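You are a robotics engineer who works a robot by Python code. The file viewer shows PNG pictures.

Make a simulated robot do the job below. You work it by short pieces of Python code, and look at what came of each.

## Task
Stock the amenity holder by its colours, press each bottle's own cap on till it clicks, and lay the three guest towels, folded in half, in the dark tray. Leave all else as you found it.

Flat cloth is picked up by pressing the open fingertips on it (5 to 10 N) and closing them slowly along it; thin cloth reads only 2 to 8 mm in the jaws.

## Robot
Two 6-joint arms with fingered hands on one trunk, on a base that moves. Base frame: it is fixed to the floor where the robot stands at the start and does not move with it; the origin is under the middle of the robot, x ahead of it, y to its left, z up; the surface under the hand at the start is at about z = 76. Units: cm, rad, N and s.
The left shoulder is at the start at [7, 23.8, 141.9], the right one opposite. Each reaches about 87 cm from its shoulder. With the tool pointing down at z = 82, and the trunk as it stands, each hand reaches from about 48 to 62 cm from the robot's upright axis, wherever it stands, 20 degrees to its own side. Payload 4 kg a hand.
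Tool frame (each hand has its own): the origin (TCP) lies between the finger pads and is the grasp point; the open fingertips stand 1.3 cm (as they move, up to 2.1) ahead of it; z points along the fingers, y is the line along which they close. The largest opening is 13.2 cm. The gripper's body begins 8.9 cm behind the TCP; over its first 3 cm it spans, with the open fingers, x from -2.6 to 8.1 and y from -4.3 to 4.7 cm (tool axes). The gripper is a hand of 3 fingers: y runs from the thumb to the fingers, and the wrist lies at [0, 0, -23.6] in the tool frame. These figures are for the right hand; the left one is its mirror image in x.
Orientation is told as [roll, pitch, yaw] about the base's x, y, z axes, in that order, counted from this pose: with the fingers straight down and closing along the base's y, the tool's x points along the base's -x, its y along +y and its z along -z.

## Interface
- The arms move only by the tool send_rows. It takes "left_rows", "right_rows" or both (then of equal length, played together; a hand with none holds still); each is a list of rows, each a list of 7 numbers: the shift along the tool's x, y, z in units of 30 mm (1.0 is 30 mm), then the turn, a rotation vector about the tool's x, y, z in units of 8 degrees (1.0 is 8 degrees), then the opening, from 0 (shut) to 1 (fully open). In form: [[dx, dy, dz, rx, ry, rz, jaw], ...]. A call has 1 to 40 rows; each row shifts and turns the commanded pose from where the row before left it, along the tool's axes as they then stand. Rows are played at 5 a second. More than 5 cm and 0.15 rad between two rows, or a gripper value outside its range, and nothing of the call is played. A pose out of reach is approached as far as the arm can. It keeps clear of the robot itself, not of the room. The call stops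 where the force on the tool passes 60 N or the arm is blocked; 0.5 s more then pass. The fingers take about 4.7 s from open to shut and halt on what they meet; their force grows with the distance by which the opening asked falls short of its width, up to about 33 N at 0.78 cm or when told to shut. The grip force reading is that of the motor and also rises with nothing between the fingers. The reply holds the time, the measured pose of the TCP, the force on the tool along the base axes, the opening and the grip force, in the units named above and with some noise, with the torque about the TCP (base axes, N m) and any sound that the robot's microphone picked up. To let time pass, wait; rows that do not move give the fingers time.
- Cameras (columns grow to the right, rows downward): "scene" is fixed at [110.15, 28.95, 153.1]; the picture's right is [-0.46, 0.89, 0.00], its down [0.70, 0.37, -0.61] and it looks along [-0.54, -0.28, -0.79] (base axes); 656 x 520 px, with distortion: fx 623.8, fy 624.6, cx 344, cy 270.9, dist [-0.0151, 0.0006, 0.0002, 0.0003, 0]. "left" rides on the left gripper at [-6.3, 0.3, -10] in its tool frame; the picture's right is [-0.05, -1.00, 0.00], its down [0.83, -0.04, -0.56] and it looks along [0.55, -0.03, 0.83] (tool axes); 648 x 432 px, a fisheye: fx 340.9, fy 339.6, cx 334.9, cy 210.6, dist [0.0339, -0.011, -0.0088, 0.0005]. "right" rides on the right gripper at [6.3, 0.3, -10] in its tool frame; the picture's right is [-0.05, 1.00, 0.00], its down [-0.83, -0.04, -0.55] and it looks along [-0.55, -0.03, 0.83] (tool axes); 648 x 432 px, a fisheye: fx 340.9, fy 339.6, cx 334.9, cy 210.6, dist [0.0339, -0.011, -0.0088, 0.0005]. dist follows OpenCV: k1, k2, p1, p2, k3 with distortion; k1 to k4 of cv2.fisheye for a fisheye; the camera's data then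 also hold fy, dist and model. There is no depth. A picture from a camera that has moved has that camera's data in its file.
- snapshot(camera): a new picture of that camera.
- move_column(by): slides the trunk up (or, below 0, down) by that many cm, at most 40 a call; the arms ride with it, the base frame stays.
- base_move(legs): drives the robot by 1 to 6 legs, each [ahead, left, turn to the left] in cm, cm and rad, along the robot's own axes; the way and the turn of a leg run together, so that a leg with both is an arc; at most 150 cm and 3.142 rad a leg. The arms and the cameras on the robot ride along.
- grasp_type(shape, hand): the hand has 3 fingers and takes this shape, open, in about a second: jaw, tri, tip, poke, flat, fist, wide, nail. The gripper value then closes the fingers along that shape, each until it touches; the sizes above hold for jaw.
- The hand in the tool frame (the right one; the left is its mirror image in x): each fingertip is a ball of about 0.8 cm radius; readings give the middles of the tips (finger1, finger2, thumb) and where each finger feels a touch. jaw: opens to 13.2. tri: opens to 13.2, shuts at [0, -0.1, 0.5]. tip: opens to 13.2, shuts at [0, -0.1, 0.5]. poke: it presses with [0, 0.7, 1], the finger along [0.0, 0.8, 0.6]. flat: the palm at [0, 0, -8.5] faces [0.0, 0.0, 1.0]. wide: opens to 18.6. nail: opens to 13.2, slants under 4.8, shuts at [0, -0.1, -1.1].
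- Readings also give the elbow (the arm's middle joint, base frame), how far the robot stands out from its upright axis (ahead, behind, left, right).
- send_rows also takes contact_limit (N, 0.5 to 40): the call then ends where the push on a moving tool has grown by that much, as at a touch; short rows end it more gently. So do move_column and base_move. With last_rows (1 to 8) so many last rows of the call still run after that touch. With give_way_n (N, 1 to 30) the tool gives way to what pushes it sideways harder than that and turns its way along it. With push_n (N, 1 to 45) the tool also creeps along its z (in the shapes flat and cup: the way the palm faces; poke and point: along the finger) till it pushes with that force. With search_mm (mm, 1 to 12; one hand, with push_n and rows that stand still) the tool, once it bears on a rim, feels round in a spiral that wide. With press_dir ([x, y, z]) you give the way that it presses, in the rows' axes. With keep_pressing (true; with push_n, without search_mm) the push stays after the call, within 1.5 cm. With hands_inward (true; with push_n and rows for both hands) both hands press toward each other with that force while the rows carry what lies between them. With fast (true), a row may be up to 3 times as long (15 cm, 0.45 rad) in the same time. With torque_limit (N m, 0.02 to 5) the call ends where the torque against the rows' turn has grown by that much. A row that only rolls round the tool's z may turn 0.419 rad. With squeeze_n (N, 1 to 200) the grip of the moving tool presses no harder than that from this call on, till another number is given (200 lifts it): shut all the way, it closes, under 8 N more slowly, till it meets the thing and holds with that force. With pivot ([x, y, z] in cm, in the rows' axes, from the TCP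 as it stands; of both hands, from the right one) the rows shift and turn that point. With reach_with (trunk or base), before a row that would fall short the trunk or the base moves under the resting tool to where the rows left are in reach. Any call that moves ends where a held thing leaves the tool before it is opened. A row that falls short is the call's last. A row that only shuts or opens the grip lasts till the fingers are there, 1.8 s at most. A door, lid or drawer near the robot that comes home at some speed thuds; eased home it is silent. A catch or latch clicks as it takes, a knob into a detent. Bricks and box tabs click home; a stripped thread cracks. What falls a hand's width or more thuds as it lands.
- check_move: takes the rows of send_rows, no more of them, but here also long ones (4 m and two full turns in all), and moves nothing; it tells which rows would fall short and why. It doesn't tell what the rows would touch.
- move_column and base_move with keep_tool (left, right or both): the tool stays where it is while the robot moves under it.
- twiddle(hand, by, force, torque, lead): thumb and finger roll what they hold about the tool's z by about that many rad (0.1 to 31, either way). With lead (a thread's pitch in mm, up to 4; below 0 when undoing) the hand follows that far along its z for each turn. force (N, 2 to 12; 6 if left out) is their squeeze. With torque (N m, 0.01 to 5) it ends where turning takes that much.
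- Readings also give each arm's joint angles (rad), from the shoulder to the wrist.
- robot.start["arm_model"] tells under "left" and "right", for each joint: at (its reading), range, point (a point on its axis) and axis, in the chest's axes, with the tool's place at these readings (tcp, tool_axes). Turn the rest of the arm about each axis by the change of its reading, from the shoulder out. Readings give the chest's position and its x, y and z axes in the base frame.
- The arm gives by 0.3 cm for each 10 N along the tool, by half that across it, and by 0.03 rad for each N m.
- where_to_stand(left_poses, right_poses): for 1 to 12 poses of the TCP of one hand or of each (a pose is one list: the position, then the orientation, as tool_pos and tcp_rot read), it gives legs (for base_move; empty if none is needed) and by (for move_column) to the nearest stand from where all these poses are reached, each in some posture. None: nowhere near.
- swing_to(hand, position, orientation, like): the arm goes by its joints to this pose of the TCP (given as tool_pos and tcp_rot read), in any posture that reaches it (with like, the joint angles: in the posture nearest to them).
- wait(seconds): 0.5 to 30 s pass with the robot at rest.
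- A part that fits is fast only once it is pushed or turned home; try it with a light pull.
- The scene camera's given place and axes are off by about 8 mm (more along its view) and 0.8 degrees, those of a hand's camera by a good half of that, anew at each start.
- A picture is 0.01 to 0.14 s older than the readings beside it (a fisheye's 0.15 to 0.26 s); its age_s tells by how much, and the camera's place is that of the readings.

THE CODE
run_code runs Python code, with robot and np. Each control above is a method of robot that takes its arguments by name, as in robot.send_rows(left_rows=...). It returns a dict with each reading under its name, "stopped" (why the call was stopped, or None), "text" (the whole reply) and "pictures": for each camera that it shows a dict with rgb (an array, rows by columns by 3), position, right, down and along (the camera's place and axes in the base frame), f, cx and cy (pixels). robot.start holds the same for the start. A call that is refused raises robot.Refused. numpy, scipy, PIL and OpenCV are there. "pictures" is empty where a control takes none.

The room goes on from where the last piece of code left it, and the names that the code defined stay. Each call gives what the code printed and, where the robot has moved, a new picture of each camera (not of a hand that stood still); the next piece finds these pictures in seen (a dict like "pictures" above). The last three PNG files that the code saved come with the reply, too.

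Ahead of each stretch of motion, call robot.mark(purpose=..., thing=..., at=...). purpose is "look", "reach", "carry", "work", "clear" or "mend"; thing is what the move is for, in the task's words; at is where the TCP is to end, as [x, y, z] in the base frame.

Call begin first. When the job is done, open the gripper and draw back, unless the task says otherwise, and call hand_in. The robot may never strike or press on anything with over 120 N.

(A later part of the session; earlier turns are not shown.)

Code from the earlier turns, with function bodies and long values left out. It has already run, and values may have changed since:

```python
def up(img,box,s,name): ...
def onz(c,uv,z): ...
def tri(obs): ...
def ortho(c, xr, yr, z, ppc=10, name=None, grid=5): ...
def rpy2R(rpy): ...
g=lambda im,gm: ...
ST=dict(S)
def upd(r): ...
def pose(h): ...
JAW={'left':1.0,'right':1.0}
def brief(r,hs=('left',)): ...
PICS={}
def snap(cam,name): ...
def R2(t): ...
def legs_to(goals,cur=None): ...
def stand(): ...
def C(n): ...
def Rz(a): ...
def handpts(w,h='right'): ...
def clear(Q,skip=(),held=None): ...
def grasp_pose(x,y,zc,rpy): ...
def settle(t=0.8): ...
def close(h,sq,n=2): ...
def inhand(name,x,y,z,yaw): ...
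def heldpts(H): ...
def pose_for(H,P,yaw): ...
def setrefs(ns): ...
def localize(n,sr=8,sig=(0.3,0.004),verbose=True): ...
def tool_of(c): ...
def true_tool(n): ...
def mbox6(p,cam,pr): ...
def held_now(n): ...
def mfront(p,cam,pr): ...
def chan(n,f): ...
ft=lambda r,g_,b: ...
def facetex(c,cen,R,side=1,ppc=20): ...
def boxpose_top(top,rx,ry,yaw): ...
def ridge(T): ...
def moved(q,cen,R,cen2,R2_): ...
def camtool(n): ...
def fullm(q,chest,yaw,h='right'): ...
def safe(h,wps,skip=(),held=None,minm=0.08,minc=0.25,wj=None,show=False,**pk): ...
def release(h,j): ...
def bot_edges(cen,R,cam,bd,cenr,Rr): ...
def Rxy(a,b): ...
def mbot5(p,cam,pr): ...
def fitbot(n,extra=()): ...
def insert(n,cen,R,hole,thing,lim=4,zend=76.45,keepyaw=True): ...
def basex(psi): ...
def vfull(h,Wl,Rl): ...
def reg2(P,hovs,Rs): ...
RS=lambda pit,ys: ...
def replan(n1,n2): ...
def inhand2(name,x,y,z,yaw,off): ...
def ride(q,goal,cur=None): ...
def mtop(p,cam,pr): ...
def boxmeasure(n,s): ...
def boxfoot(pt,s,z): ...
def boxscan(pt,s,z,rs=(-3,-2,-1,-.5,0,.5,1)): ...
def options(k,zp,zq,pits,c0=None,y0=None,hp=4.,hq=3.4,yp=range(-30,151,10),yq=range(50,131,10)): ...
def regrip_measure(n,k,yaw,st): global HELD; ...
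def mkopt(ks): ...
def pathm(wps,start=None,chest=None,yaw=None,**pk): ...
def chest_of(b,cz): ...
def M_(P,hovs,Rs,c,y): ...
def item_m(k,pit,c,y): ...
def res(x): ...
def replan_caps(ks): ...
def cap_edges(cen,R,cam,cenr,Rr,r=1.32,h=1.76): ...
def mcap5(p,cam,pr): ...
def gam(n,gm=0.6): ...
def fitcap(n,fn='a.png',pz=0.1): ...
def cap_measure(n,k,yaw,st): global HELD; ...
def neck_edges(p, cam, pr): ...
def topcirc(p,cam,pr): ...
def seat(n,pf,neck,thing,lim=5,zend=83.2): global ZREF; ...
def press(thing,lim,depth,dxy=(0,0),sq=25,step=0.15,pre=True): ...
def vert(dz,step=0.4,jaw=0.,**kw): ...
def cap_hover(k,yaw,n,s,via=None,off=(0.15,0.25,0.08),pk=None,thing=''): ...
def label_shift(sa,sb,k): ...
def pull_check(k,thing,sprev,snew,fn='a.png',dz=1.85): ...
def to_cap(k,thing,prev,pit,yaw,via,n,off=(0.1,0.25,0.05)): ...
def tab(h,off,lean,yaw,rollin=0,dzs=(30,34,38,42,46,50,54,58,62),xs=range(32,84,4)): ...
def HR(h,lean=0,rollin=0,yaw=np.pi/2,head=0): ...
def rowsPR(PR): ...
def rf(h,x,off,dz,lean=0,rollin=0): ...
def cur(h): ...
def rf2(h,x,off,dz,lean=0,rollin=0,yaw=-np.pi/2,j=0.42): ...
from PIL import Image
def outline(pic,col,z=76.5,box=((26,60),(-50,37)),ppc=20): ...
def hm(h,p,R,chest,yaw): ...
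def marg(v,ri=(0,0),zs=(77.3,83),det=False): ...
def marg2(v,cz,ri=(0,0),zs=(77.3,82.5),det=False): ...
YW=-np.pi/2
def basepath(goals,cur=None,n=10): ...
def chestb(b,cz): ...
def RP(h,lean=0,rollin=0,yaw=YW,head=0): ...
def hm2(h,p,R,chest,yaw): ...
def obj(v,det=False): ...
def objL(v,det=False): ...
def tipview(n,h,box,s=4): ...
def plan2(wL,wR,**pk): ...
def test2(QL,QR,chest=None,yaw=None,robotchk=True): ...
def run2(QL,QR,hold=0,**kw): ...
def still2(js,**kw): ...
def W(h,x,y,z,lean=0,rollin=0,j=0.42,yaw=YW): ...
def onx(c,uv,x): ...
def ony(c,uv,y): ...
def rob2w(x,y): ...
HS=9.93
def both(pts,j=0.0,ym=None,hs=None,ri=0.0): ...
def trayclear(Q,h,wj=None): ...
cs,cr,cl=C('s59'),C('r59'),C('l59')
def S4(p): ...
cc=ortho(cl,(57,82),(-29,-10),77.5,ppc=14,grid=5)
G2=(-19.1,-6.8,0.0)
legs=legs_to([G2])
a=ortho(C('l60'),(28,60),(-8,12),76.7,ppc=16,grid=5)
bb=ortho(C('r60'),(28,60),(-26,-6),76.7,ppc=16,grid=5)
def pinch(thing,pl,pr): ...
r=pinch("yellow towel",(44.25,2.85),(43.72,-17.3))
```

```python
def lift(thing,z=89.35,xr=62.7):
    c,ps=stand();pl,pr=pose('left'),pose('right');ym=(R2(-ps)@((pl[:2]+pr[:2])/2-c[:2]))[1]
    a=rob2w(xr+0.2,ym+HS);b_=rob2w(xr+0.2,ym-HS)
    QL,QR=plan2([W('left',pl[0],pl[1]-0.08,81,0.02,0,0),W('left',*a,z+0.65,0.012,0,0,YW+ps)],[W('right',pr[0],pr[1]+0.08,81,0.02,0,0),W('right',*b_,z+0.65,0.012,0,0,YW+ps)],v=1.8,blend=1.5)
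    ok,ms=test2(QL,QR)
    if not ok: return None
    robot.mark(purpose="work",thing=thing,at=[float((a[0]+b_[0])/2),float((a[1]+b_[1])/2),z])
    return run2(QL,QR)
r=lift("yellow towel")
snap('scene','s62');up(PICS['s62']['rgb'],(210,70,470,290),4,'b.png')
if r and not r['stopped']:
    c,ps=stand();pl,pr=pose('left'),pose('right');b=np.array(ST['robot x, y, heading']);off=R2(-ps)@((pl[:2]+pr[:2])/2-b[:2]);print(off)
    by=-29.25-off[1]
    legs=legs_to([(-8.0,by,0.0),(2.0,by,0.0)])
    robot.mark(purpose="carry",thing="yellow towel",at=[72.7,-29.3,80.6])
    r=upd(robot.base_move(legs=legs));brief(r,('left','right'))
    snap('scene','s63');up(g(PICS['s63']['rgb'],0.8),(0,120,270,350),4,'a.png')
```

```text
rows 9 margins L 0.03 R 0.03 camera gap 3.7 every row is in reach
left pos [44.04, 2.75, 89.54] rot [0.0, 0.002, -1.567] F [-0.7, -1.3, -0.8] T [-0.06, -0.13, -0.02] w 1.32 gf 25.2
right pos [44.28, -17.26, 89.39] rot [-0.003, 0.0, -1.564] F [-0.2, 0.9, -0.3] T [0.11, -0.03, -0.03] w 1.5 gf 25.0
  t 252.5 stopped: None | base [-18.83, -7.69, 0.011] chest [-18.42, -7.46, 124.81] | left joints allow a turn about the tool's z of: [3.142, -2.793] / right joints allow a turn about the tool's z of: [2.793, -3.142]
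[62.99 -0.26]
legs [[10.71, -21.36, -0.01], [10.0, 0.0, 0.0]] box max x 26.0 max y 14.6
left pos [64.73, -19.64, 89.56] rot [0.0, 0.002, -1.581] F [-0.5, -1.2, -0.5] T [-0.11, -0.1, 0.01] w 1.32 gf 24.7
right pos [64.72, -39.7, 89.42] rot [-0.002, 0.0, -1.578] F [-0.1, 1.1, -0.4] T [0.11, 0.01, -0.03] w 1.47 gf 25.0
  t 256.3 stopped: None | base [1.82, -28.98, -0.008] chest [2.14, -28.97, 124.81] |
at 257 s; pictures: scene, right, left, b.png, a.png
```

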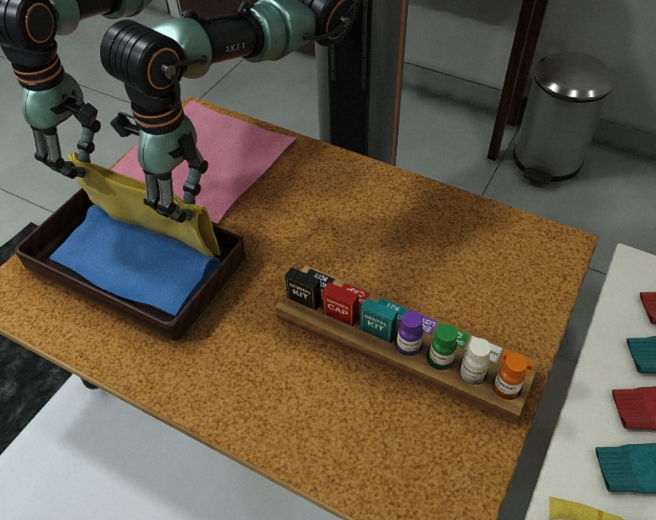

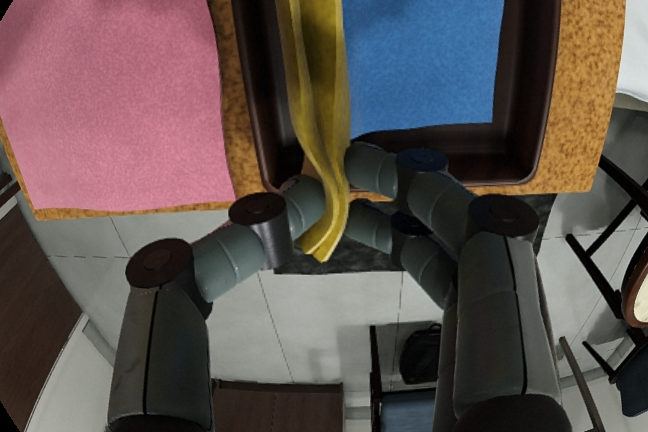

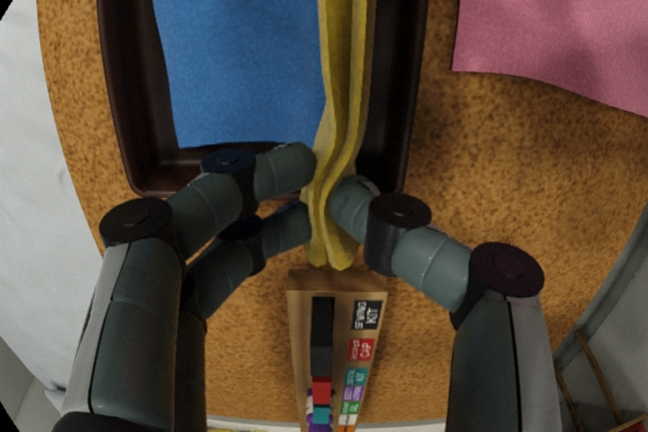

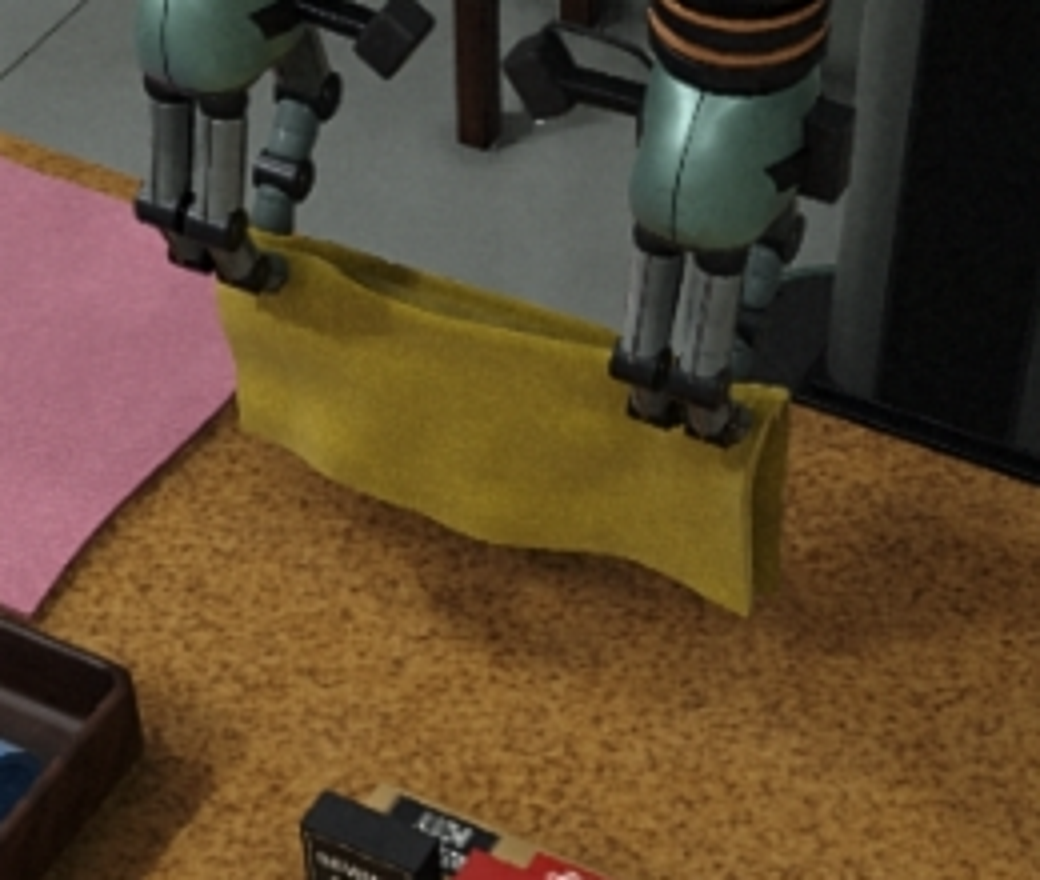

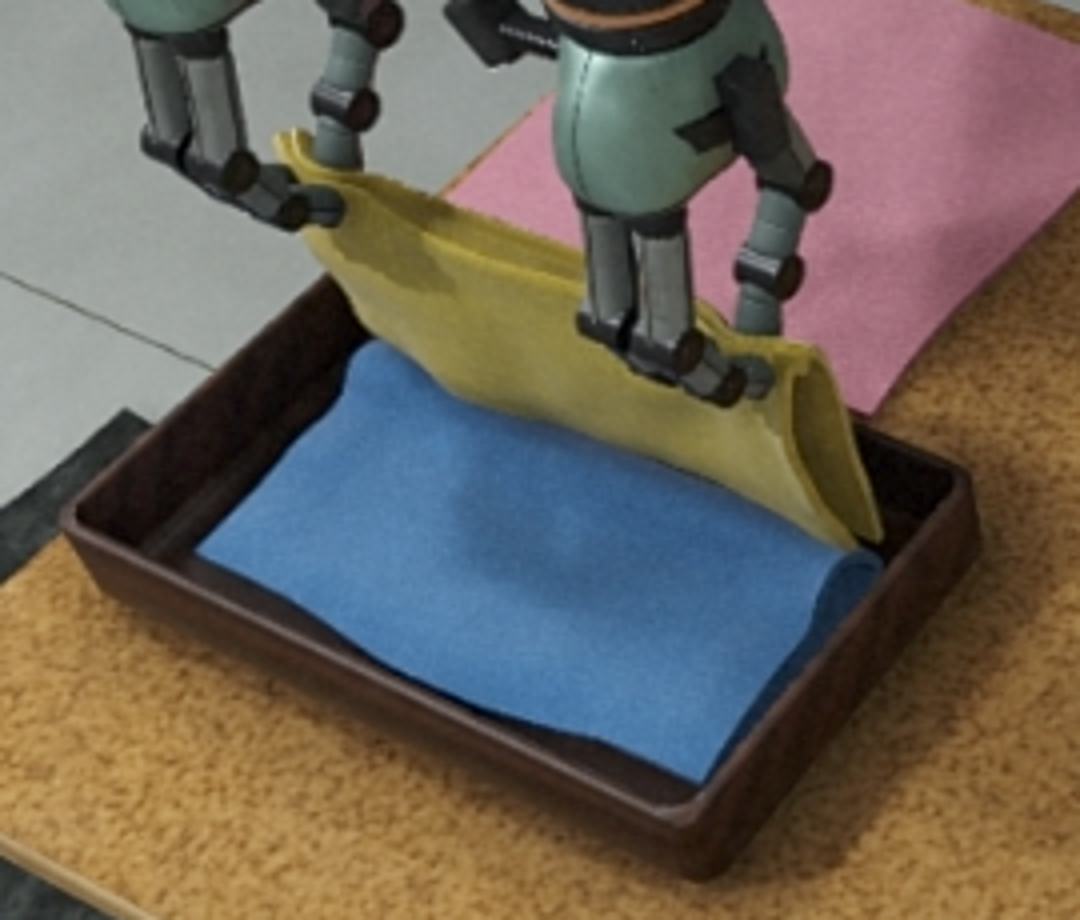

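```python
YM=-29.4
lay=[(68.5,87.0,0.14),(71.4,83.6,0.26),(73.0,80.6,0.32)]
QL,QR=plan2(*both(lay),v=1.3,w=0.06,blend=2)
ok,ms=test2(QL,QR);print(ms['right'].round(2),ms['left'].round(2),trayclear(QR,'right'),trayclear(QR[-1:],'right',3.5))
if ok:
    r=run2(QL,QR)
    snap('scene','s64');up(g(PICS['s64']['rgb'],0.8),(0,120,270,350),4,'a.png')
```

```text
rows 12 margins L 0.03 R 0.04 camera gap 3.7 every row is in reach
[0.04 0.04 0.05 0.05 0.05 0.05 0.05 0.05 0.06 0.07 0.08 0.09 0.09] [0.03 0.03 0.04 0.04 0.04 0.05 0.05 0.05 0.06 0.06 0.07 0.08 0.08] 2.43 1.63
left pos [73.07, -19.52, 80.57] rot [0.318, -0.002, -1.571] F [-0.8, 0.2, -0.3] T [-0.13, -0.1, -0.04] w 1.25 gf 24.6
right pos [73.12, -39.31, 80.62] rot [0.316, 0.0, -1.571] F [-0.5, -0.1, 0.0] T [0.11, -0.04, 0.03] w 1.25 gf 24.7
  t 259.8 stopped: None | base [1.82, -28.98, -0.008] chest [2.16, -28.97, 124.81] | left joints allow a turn about the tool's z of: [3.142, -2.793] / right joints allow a turn about the tool's z of: [2.793, -3.142]
at 260 s; pictures: scene, right, left, a.png
```

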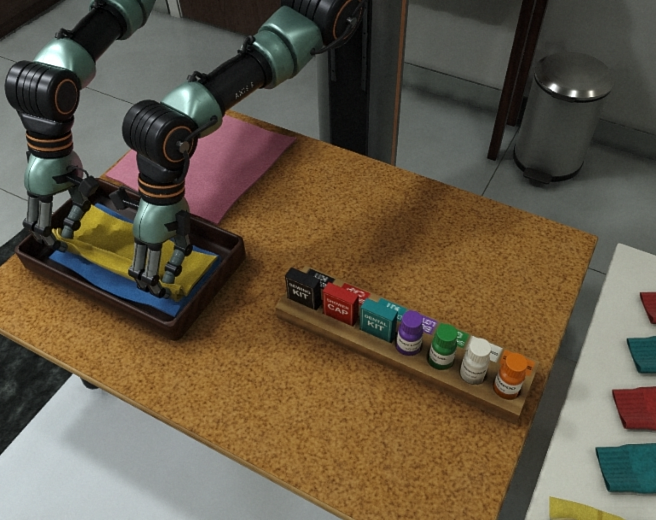

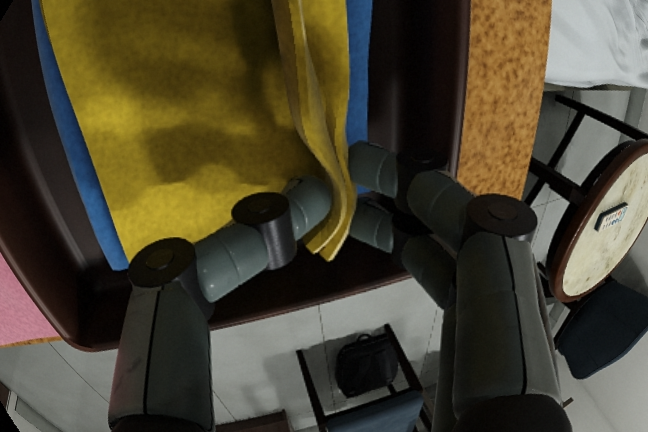

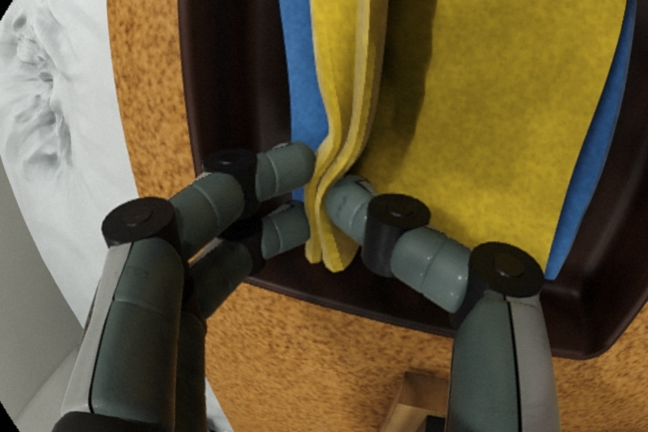

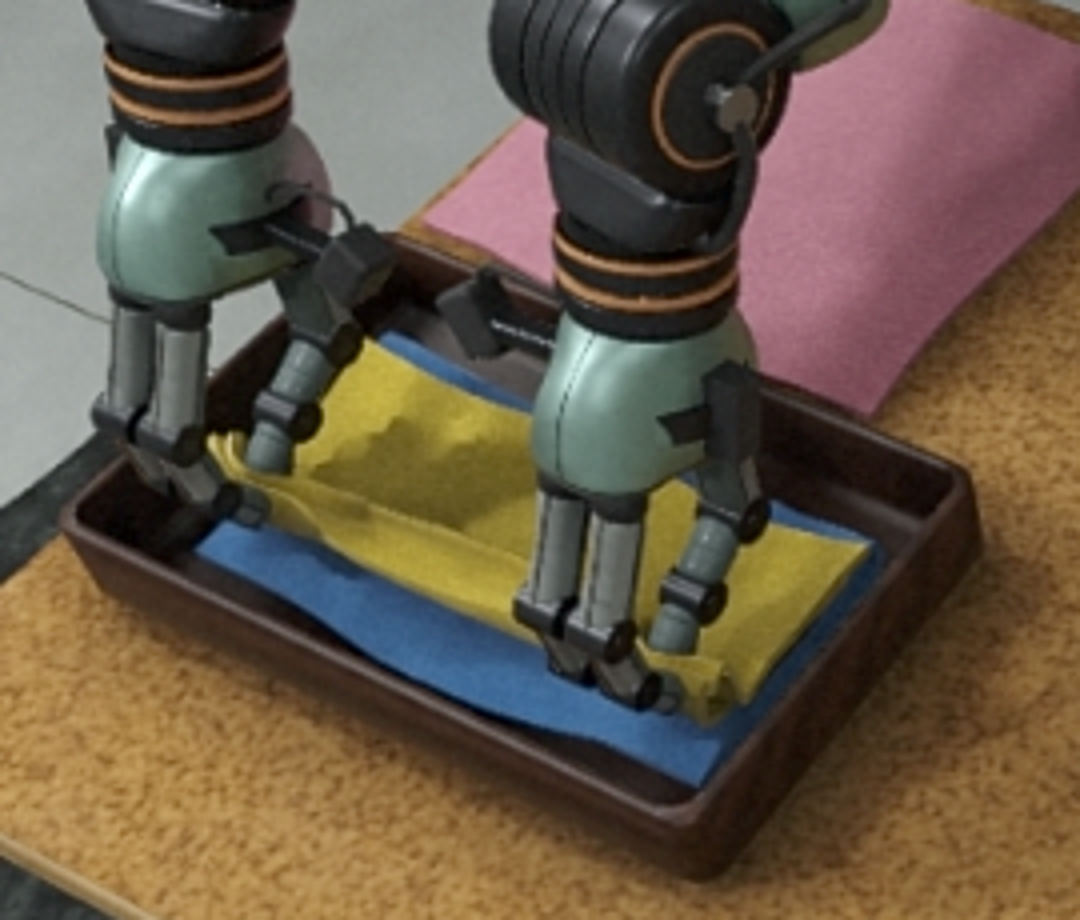

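```python
def letgo(thing,x,z,lean,dx=0.9,dz=0.4):
    robot.mark(purpose="clear",thing=thing,at=[x+dx,YM,86.5])
    rows={}
    for h in ('left','right'):
        R=rpy2R(pose(h)[3:]);d=R.T@np.array([dx,0,dz])/3/4
        rows[h+'_rows']=[[0,0,0,0,0,0,0.125]]+[[float(d[0]),float(d[1]),float(d[2]),0,0,0,j] for j in (0.165,0.205,0.245,0.28)]
    r=upd(robot.send_rows(**rows));JAW['left']=JAW['right']=0.28;brief(r,('left','right'));return r
r=letgo("yellow towel",73.0,80.6,0.32)
snap('scene','s65');up(g(PICS['s65']['rgb'],0.8),(0,120,270,350),4,'a.png')
```

```text
left pos [73.99, -19.48, 80.95] rot [0.319, -0.002, -1.571] F [-0.6, 0.7, -0.4] T [-0.13, -0.11, -0.02] w 3.7 gf 0.1
right pos [73.91, -39.32, 80.95] rot [0.316, 0.0, -1.571] F [-0.1, -0.7, -0.2] T [0.1, -0.04, 0.03] w 3.7 gf 0.1
  t 262.1 stopped: None | base [1.82, -28.98, -0.008] chest [2.19, -28.98, 124.81] | left joints allow a turn about the tool's z of: [3.142, -2.793] / right joints allow a turn about the tool's z of: [2.793, -3.142]
at 262 s; pictures: scene, right, left, a.png
```

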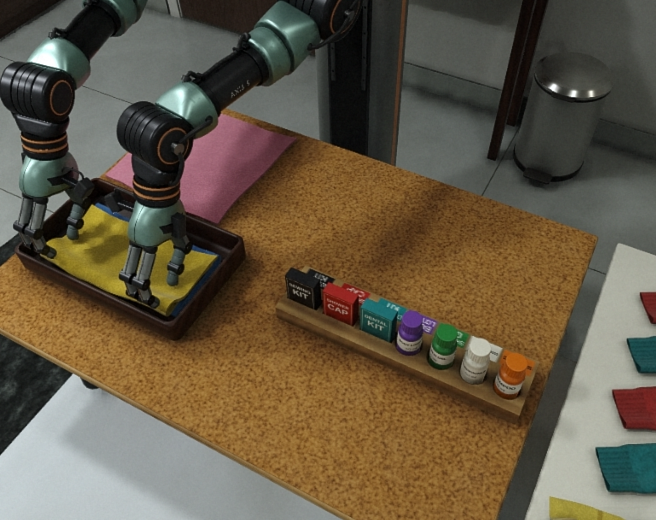

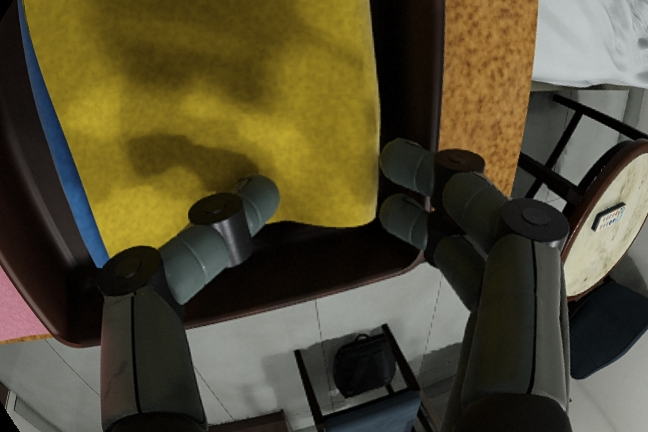

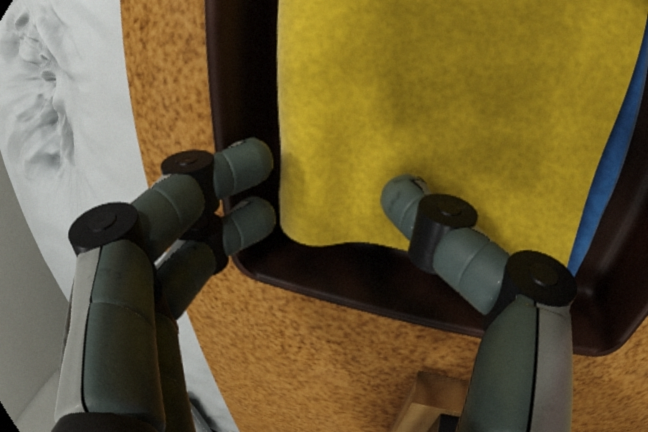

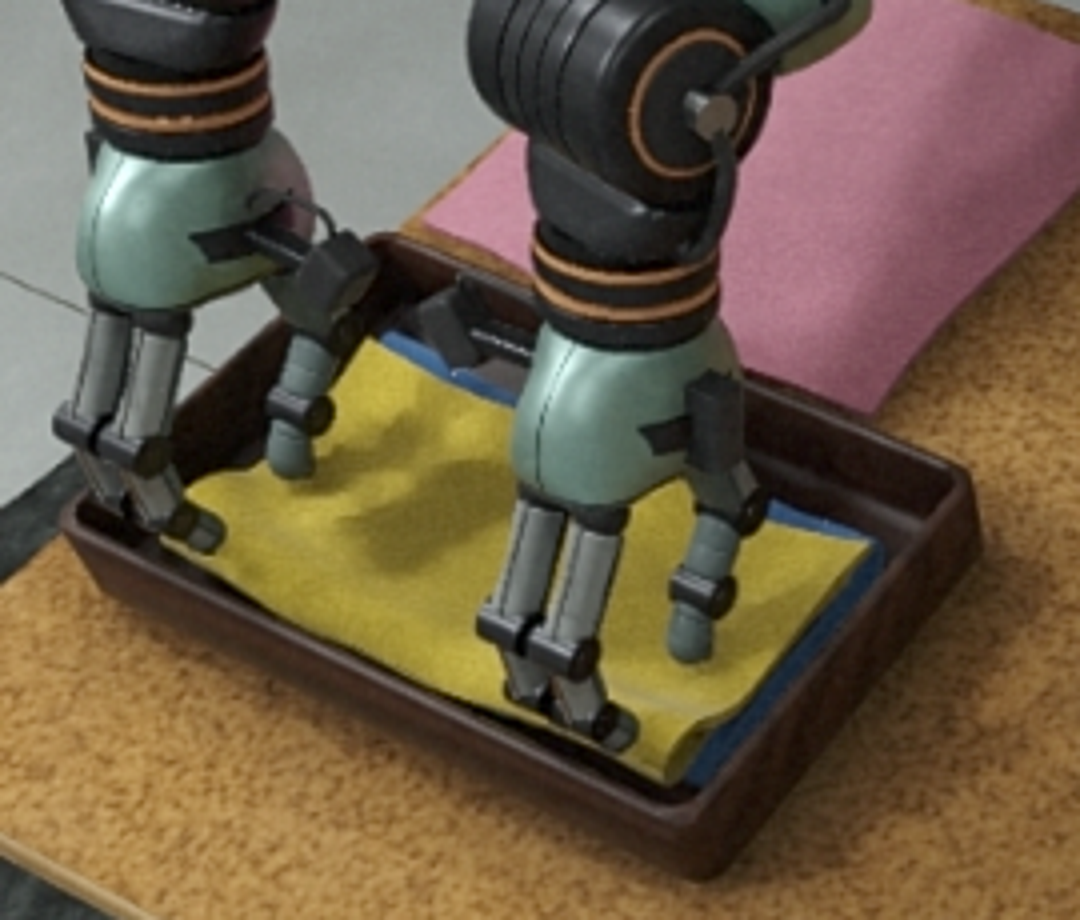

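```python
QL,QR=plan2(*both([(73.7,84.5,0.3,0.3),(65.2,85.5,0.01,0.42)]),v=2.2,w=0.09,blend=2.5)
ok,ms=test2(QL,QR);print(trayclear(QR,'right'))
if ok:
    r=run2(QL,QR)
    snap('scene','s66');snap('left','l66');snap('right','r66')
    G3=(-19.1,-34.6,0.0);legs=legs_to([G3])
    robot.mark(purpose="reach",thing="pink towel",at=[44.0,-35.0,77.7])
    r=upd(robot.base_move(legs=legs));brief(r,('left','right'))
    snap('left','l67');snap('right','r67');snap('scene','s67')
    a=ortho(C('l67'),(28,60),(-36,-16),76.7,ppc=16,grid=5);bb=ortho(C('r67'),(28,60),(-54,-34),76.7,ppc=16,grid=5)
    Image.fromarray(np.hstack([a,bb])).save('b.png')
    up(g(PICS['s67']['rgb'],0.8),(0,160,270,350),4,'a.png')
```

```text
rows 8 margins L 0.04 R 0.04 camera gap 3.7 every row is in reach
0.81
left pos [65.16, -19.54, 85.52] rot [0.016, 0.002, -1.571] F [-0.7, 1.0, -0.5] T [-0.16, -0.11, 0.0] w 5.46 gf 0.2
right pos [65.14, -39.32, 85.55] rot [0.012, -0.002, -1.569] F [0.1, -0.5, -0.5] T [0.07, 0.03, 0.0] w 5.5 gf 0.1
  t 264.6 stopped: None | base [1.82, -28.99, -0.008] chest [2.16, -28.98, 124.81] | left joints allow a turn about the tool's z of: [3.142, -2.793] / right joints allow a turn about the tool's z of: [2.793, -3.142]
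legs [[-20.9, -5.69, 0.01]] box max x 26.0 max y -6.8
left pos [44.51, -24.87, 85.5] rot [0.01, 0.002, -1.564] F [-0.6, 0.7, -0.7] T [-0.12, -0.1, 0.01] w 5.48 gf 0.0
right pos [44.65, -44.64, 85.5] rot [0.012, -0.002, -1.562] F [0.0, -0.4, -0.3] T [0.06, 0.01, 0.0] w 5.5 gf 0.0
  t 266.9 stopped: None | base [-18.58, -34.6, 0.001] chest [-18.42, -34.69, 124.81] |
at 267 s; pictures: scene, right, left, b.png, a.png
```

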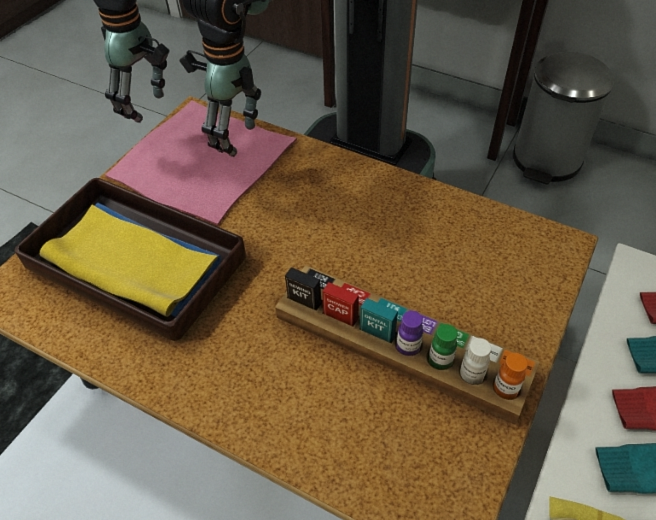

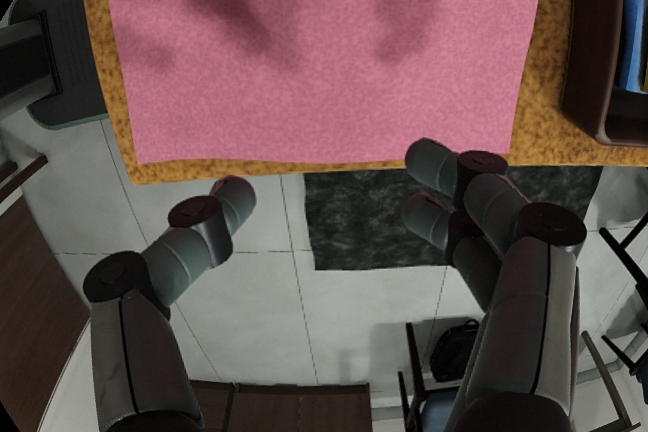

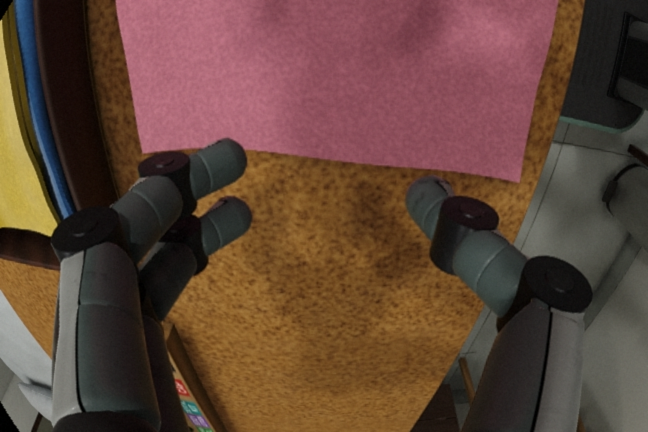

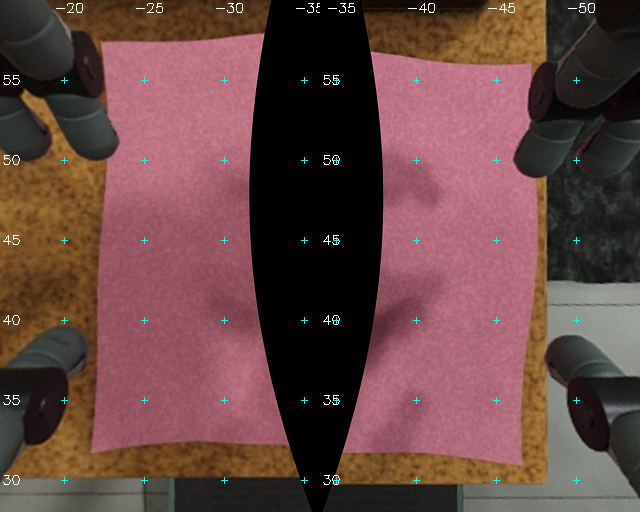

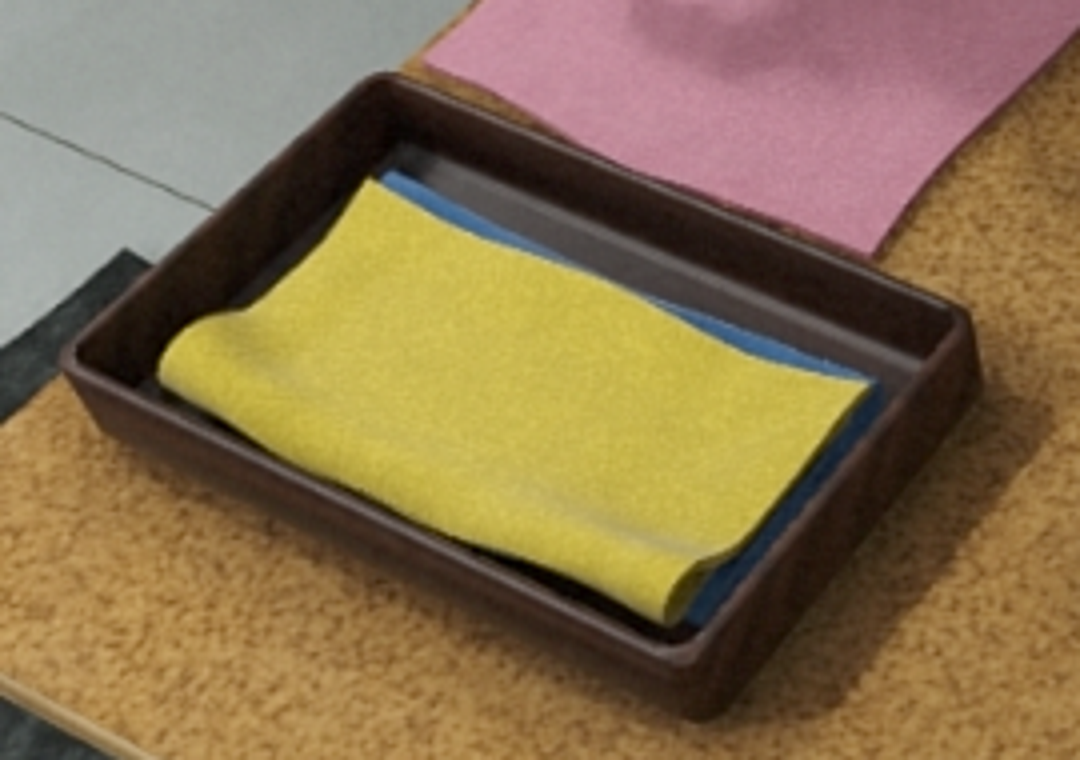

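```python
r=pinch("pink towel",(44.28,-24.8),(43.77,-44.95))
snap('scene','s68');up(PICS['s68']['rgb'],(80,60,320,260),4,'a.png')
a=Image.fromarray(np.hstack([np.array(g(PICS['l66']['rgb'],0.8)),np.array(g(PICS['r66']['rgb'],0.8))]));a.save('b.png')
```

```text
rows 7 margins L 0.03 R 0.03 camera gap 3.5 every row is in reach
left pos [44.33, -24.8, 78.19] rot [0.009, 0.002, -1.573] F [-0.4, 0.7, -0.4] T [-0.11, -0.09, 0.01] w 5.48 gf 0.0
right pos [43.77, -44.97, 78.21] rot [0.01, -0.002, -1.571] F [-0.3, -1.1, -0.1] T [0.19, -0.04, 0.0] w 5.5 gf 0.0
  t 268.8 stopped: None | base [-18.58, -34.6, 0.001] chest [-18.45, -34.69, 124.81] | left joints allow a turn about the tool's z of: [3.142, -2.793] / right joints allow a turn about the tool's z of: [2.793, -3.142]
left pos [44.62, -24.83, 77.5] rot [0.023, 0.0, -1.571] F [3.6, 0.0, 7.0] T [-0.12, -0.24, 0.02] w 1.32 gf 25.1
right pos [44.04, -44.93, 77.48] rot [0.017, 0.002, -1.571] F [3.1, -0.7, 7.8] T [0.06, -0.16, -0.02] w 1.32 gf 25.8
  t 276.1 stopped: None | base [-18.58, -34.6, 0.001] chest [-18.56, -34.7, 124.82] | left joints allow a turn about the tool's z of: [3.142, -2.793] / right joints allow a turn about the tool's z of: [2.793, -3.142]
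at 276 s; pictures: scene, right, left, a.png, b.png
```

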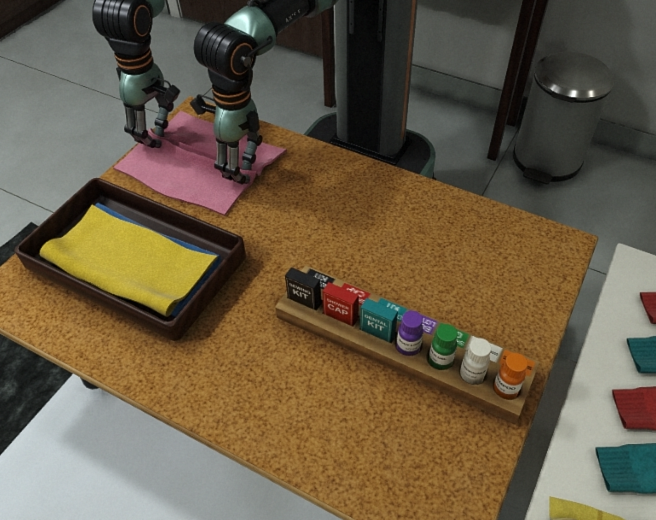

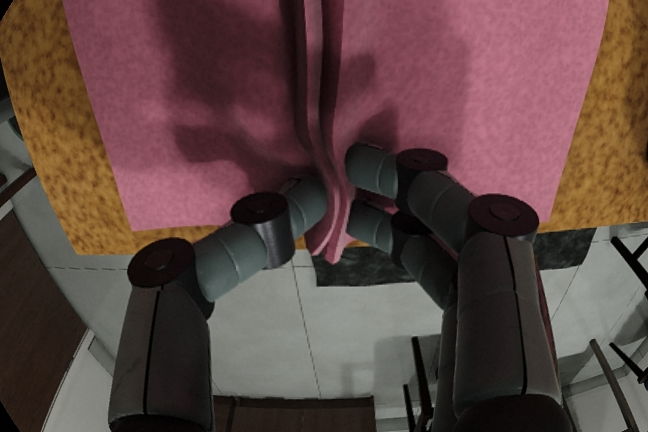

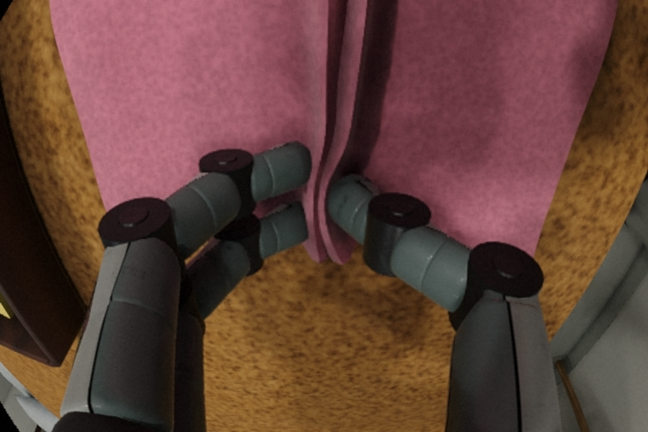

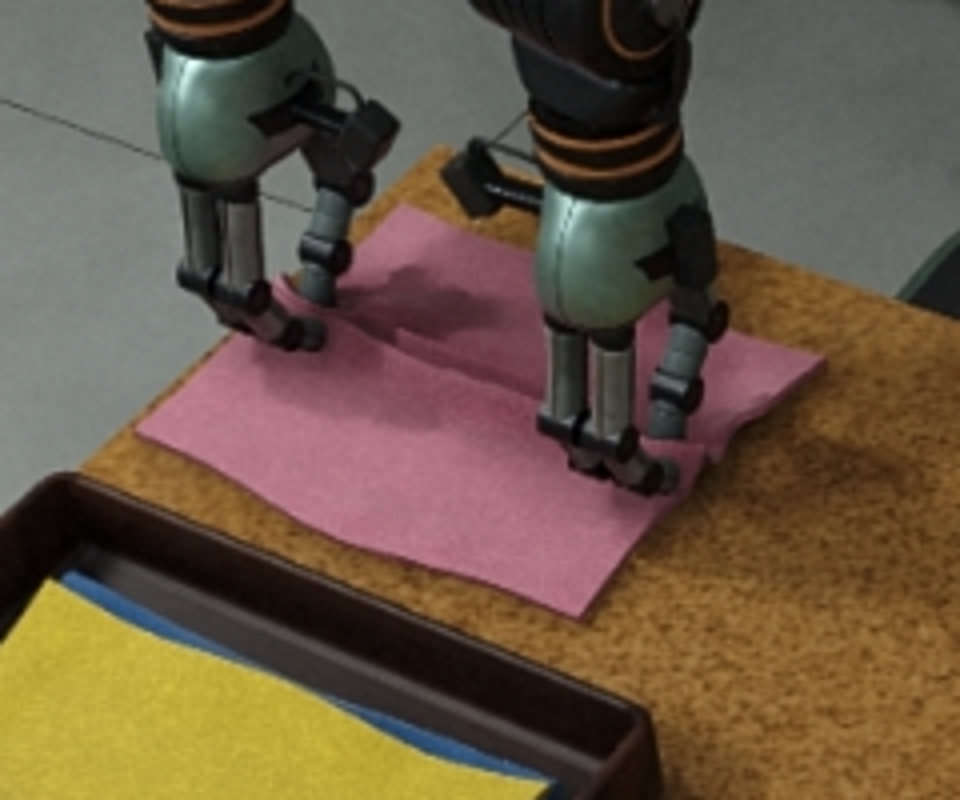

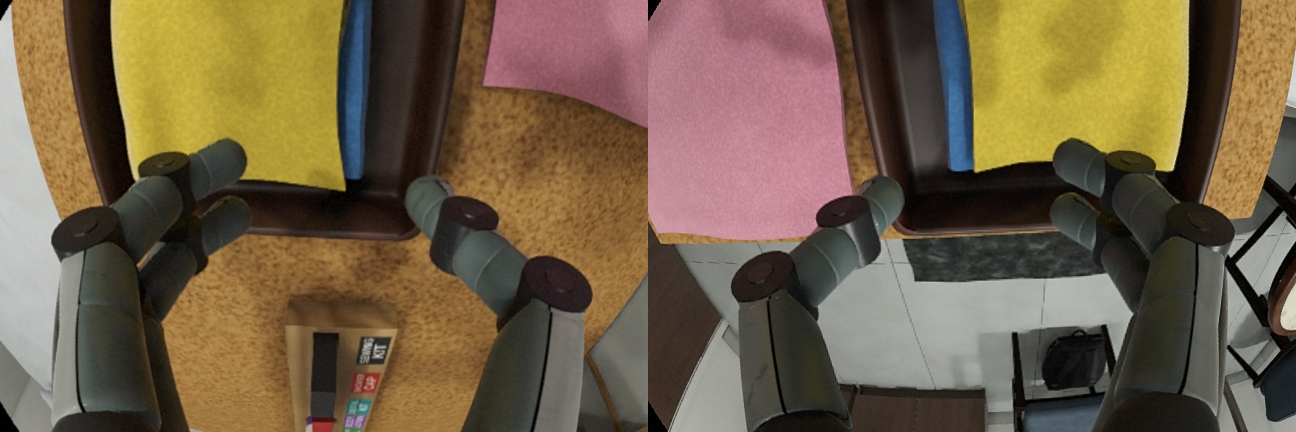

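```python
cs=C('s67')
def S5(p): return (p[0]/4-.4,160+p[1]/4-.4)
print('yellow near right',tri([(cs,S5((372,178))),(C('r66'),(326,172))]))
print('yellow near left',tri([(cs,S5((872,381))),(C('l66'),(346,191))]))
print('loop left top',ony(cs,S5((700,562)),-17.0).round(1),'loop left front',ony(cs,S5((665,610)),-17.0).round(1),'valley',ony(cs,S5((770,510)),-17.0).round(1))
r=lift("pink towel",z=90.4,xr=62.8)
snap('scene','s69');up(PICS['s69']['rgb'],(70,30,310,230),4,'b.png')
if r and not r['stopped']:
    c,ps=stand();pl,pr=pose('left'),pose('right');b=np.array(ST['robot x, y, heading']);off=R2(-ps)@((pl[:2]+pr[:2])/2-b[:2]);print(off)
    by=-29.35-off[1]
    legs=legs_to([(-8.0,by,0.0),(0.8,by,0.0)])
    robot.mark(purpose="carry",thing="pink towel",at=[72.0,-29.3,81.6])
    r=upd(robot.base_move(legs=legs));brief(r,('left','right'))
    snap('scene','s70');up(g(PICS['s70']['rgb'],0.8),(0,120,270,350),4,'a.png')
```

```text
yellow near right (array([ 64.53, -41.59,  79.17]), [0.06, 0.06])
yellow near left (array([ 64.37, -16.34,  79.63]), [0.14, 0.14])
loop left top [ 74.2 -17.   79.5] loop left front [ 76.3 -17.   79.2] valley [ 70.3 -17.   78.2]
rows 10 margins L 0.03 R 0.03 camera gap 3.7 every row is in reach
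left pos [44.29, -24.92, 90.59] rot [0.003, -0.004, -1.574] F [-0.6, 0.2, -0.8] T [-0.13, -0.09, -0.01] w 1.28 gf 25.3
right pos [44.26, -44.81, 90.54] rot [0.0, -0.002, -1.571] F [-0.2, -0.5, -0.9] T [0.18, -0.02, -0.02] w 1.28 gf 24.8
  t 278.7 stopped: None | base [-18.58, -34.6, 0.001] chest [-18.42, -34.69, 124.81] | left joints allow a turn about the tool's z of: [3.142, -2.793] / right joints allow a turn about the tool's z of: [2.793, -3.142]
[62.85 -0.33]
legs [[10.58, 5.57, -0.0], [8.8, 0.0, 0.0]] box max x 24.8 max y -7.0
left pos [63.61, -19.38, 90.62] rot [0.003, -0.004, -1.574] F [-0.5, 0.0, -0.7] T [-0.1, -0.08, -0.01] w 1.28 gf 24.6
right pos [63.62, -39.27, 90.57] rot [0.0, -0.002, -1.571] F [-0.2, -0.2, -0.4] T [0.13, -0.03, -0.01] w 1.28 gf 25.0
  t 281.9 stopped: None | base [0.45, -29.39, 0.004] chest [0.91, -29.14, 124.81] |
at 283 s; pictures: scene, right, left, b.png, a.png
```

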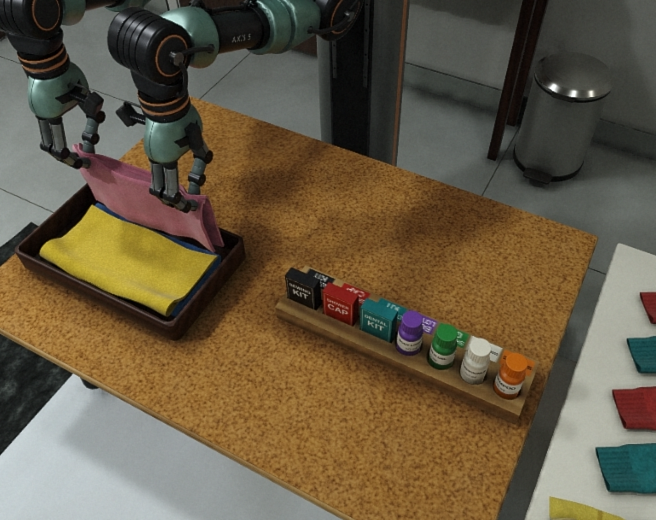

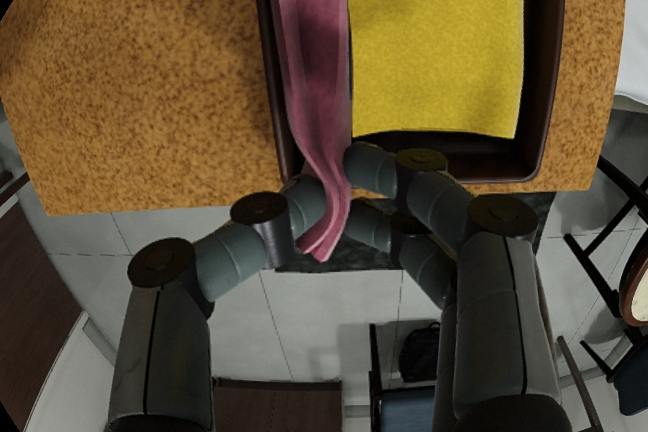

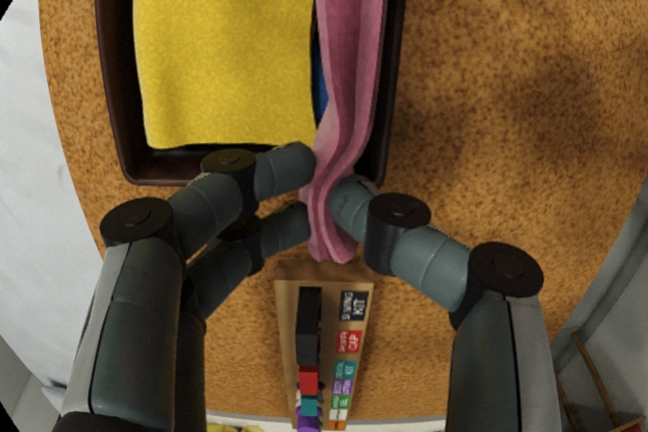

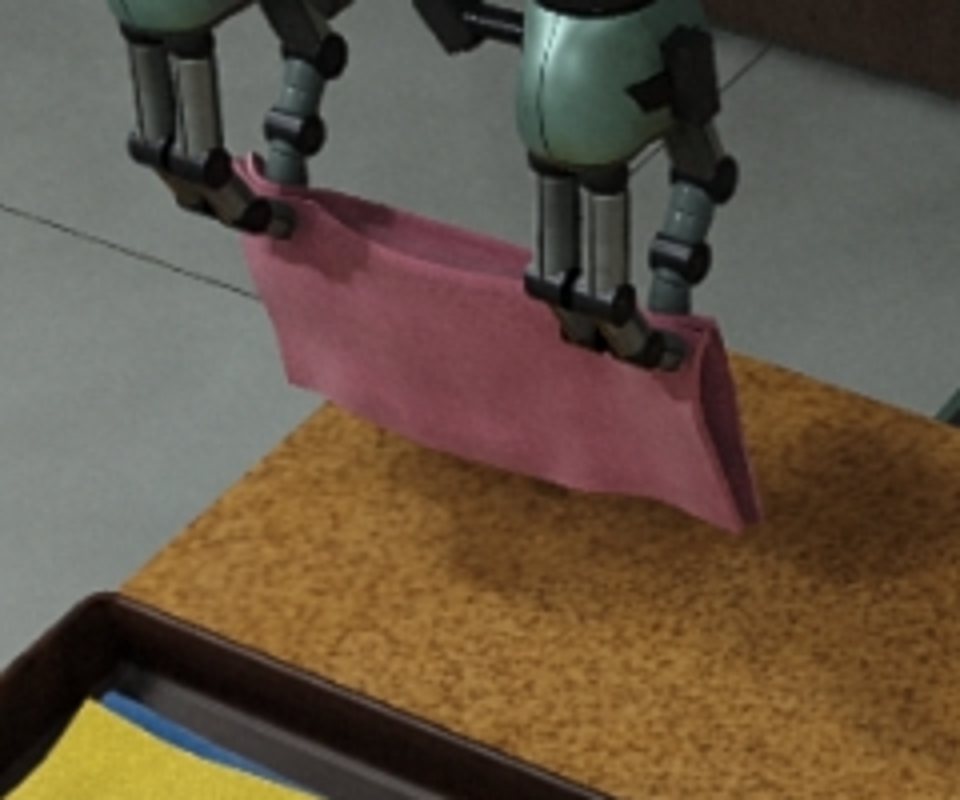

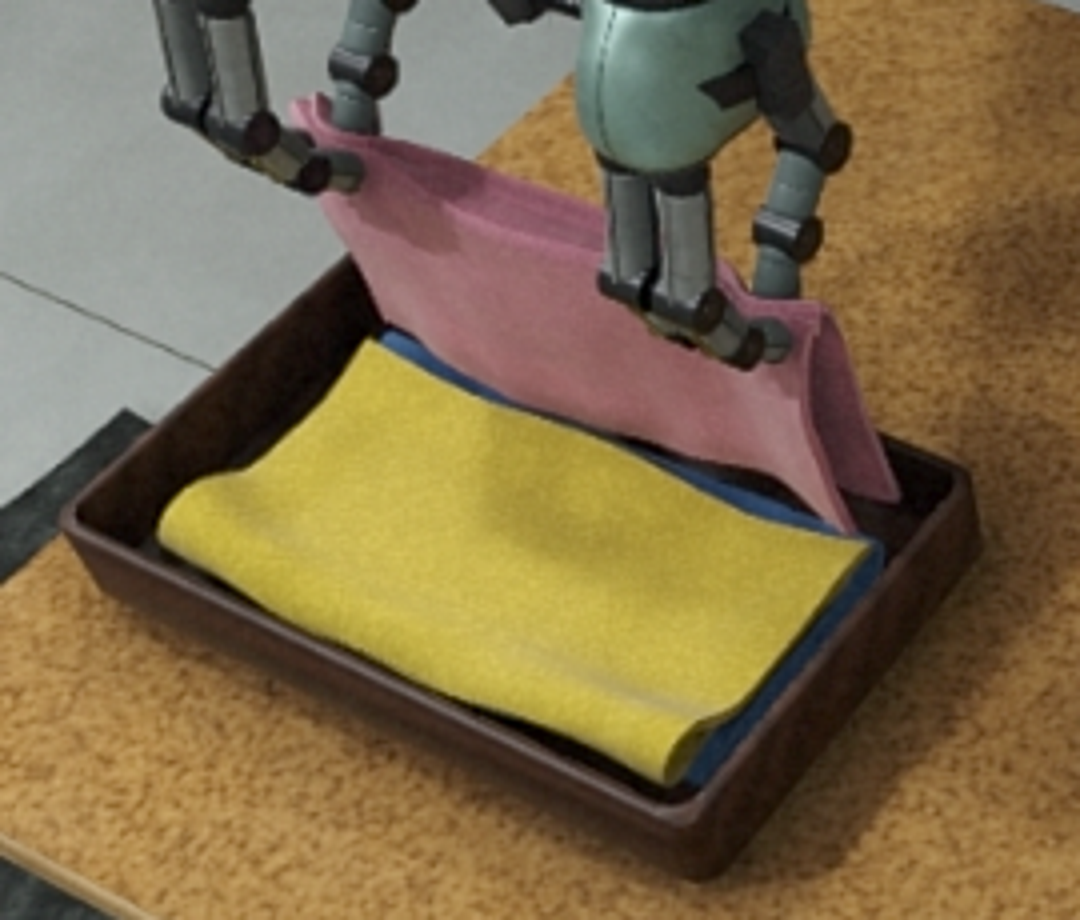

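```python
lay=[(66.4,87.9,0.1),(69.4,85.5,0.21),(71.2,83.3,0.28),(72.2,81.2,0.32)]
QL,QR=plan2(*both(lay),v=1.3,w=0.06,blend=1.5)
ok,ms=test2(QL,QR);print(ms['right'].round(2),ms['left'].round(2),trayclear(QR,'right'),trayclear(QR[-1:],'right',3.5))
if ok:
    r=run2(QL,QR)
    snap('scene','s71');up(g(PICS['s71']['rgb'],0.8),(0,120,270,350),4,'a.png')
```

```text
rows 12 margins L 0.04 R 0.05 camera gap 3.7 every row is in reach
[0.05 0.05 0.05 0.05 0.06 0.06 0.07 0.07 0.08 0.08 0.09 0.1  0.1 ] [0.04 0.04 0.04 0.04 0.05 0.05 0.06 0.06 0.07 0.08 0.09 0.09 0.09] 2.93 2.58
left pos [72.28, -19.52, 81.18] rot [0.318, 0.0, -1.569] F [-0.6, 0.2, -0.3] T [-0.13, -0.07, -0.05] w 1.25 gf 25.3
right pos [72.27, -39.29, 81.17] rot [0.318, 0.002, -1.571] F [-0.5, 0.0, 0.0] T [0.11, -0.04, 0.04] w 1.17 gf 25.4
  t 285.9 stopped: None | base [0.44, -29.39, 0.004] chest [0.94, -29.14, 124.81] | left joints allow a turn about the tool's z of: [3.142, -2.793] / right joints allow a turn about the tool's z of: [2.793, -3.142]
at 286 s; pictures: scene, right, left, a.png
```

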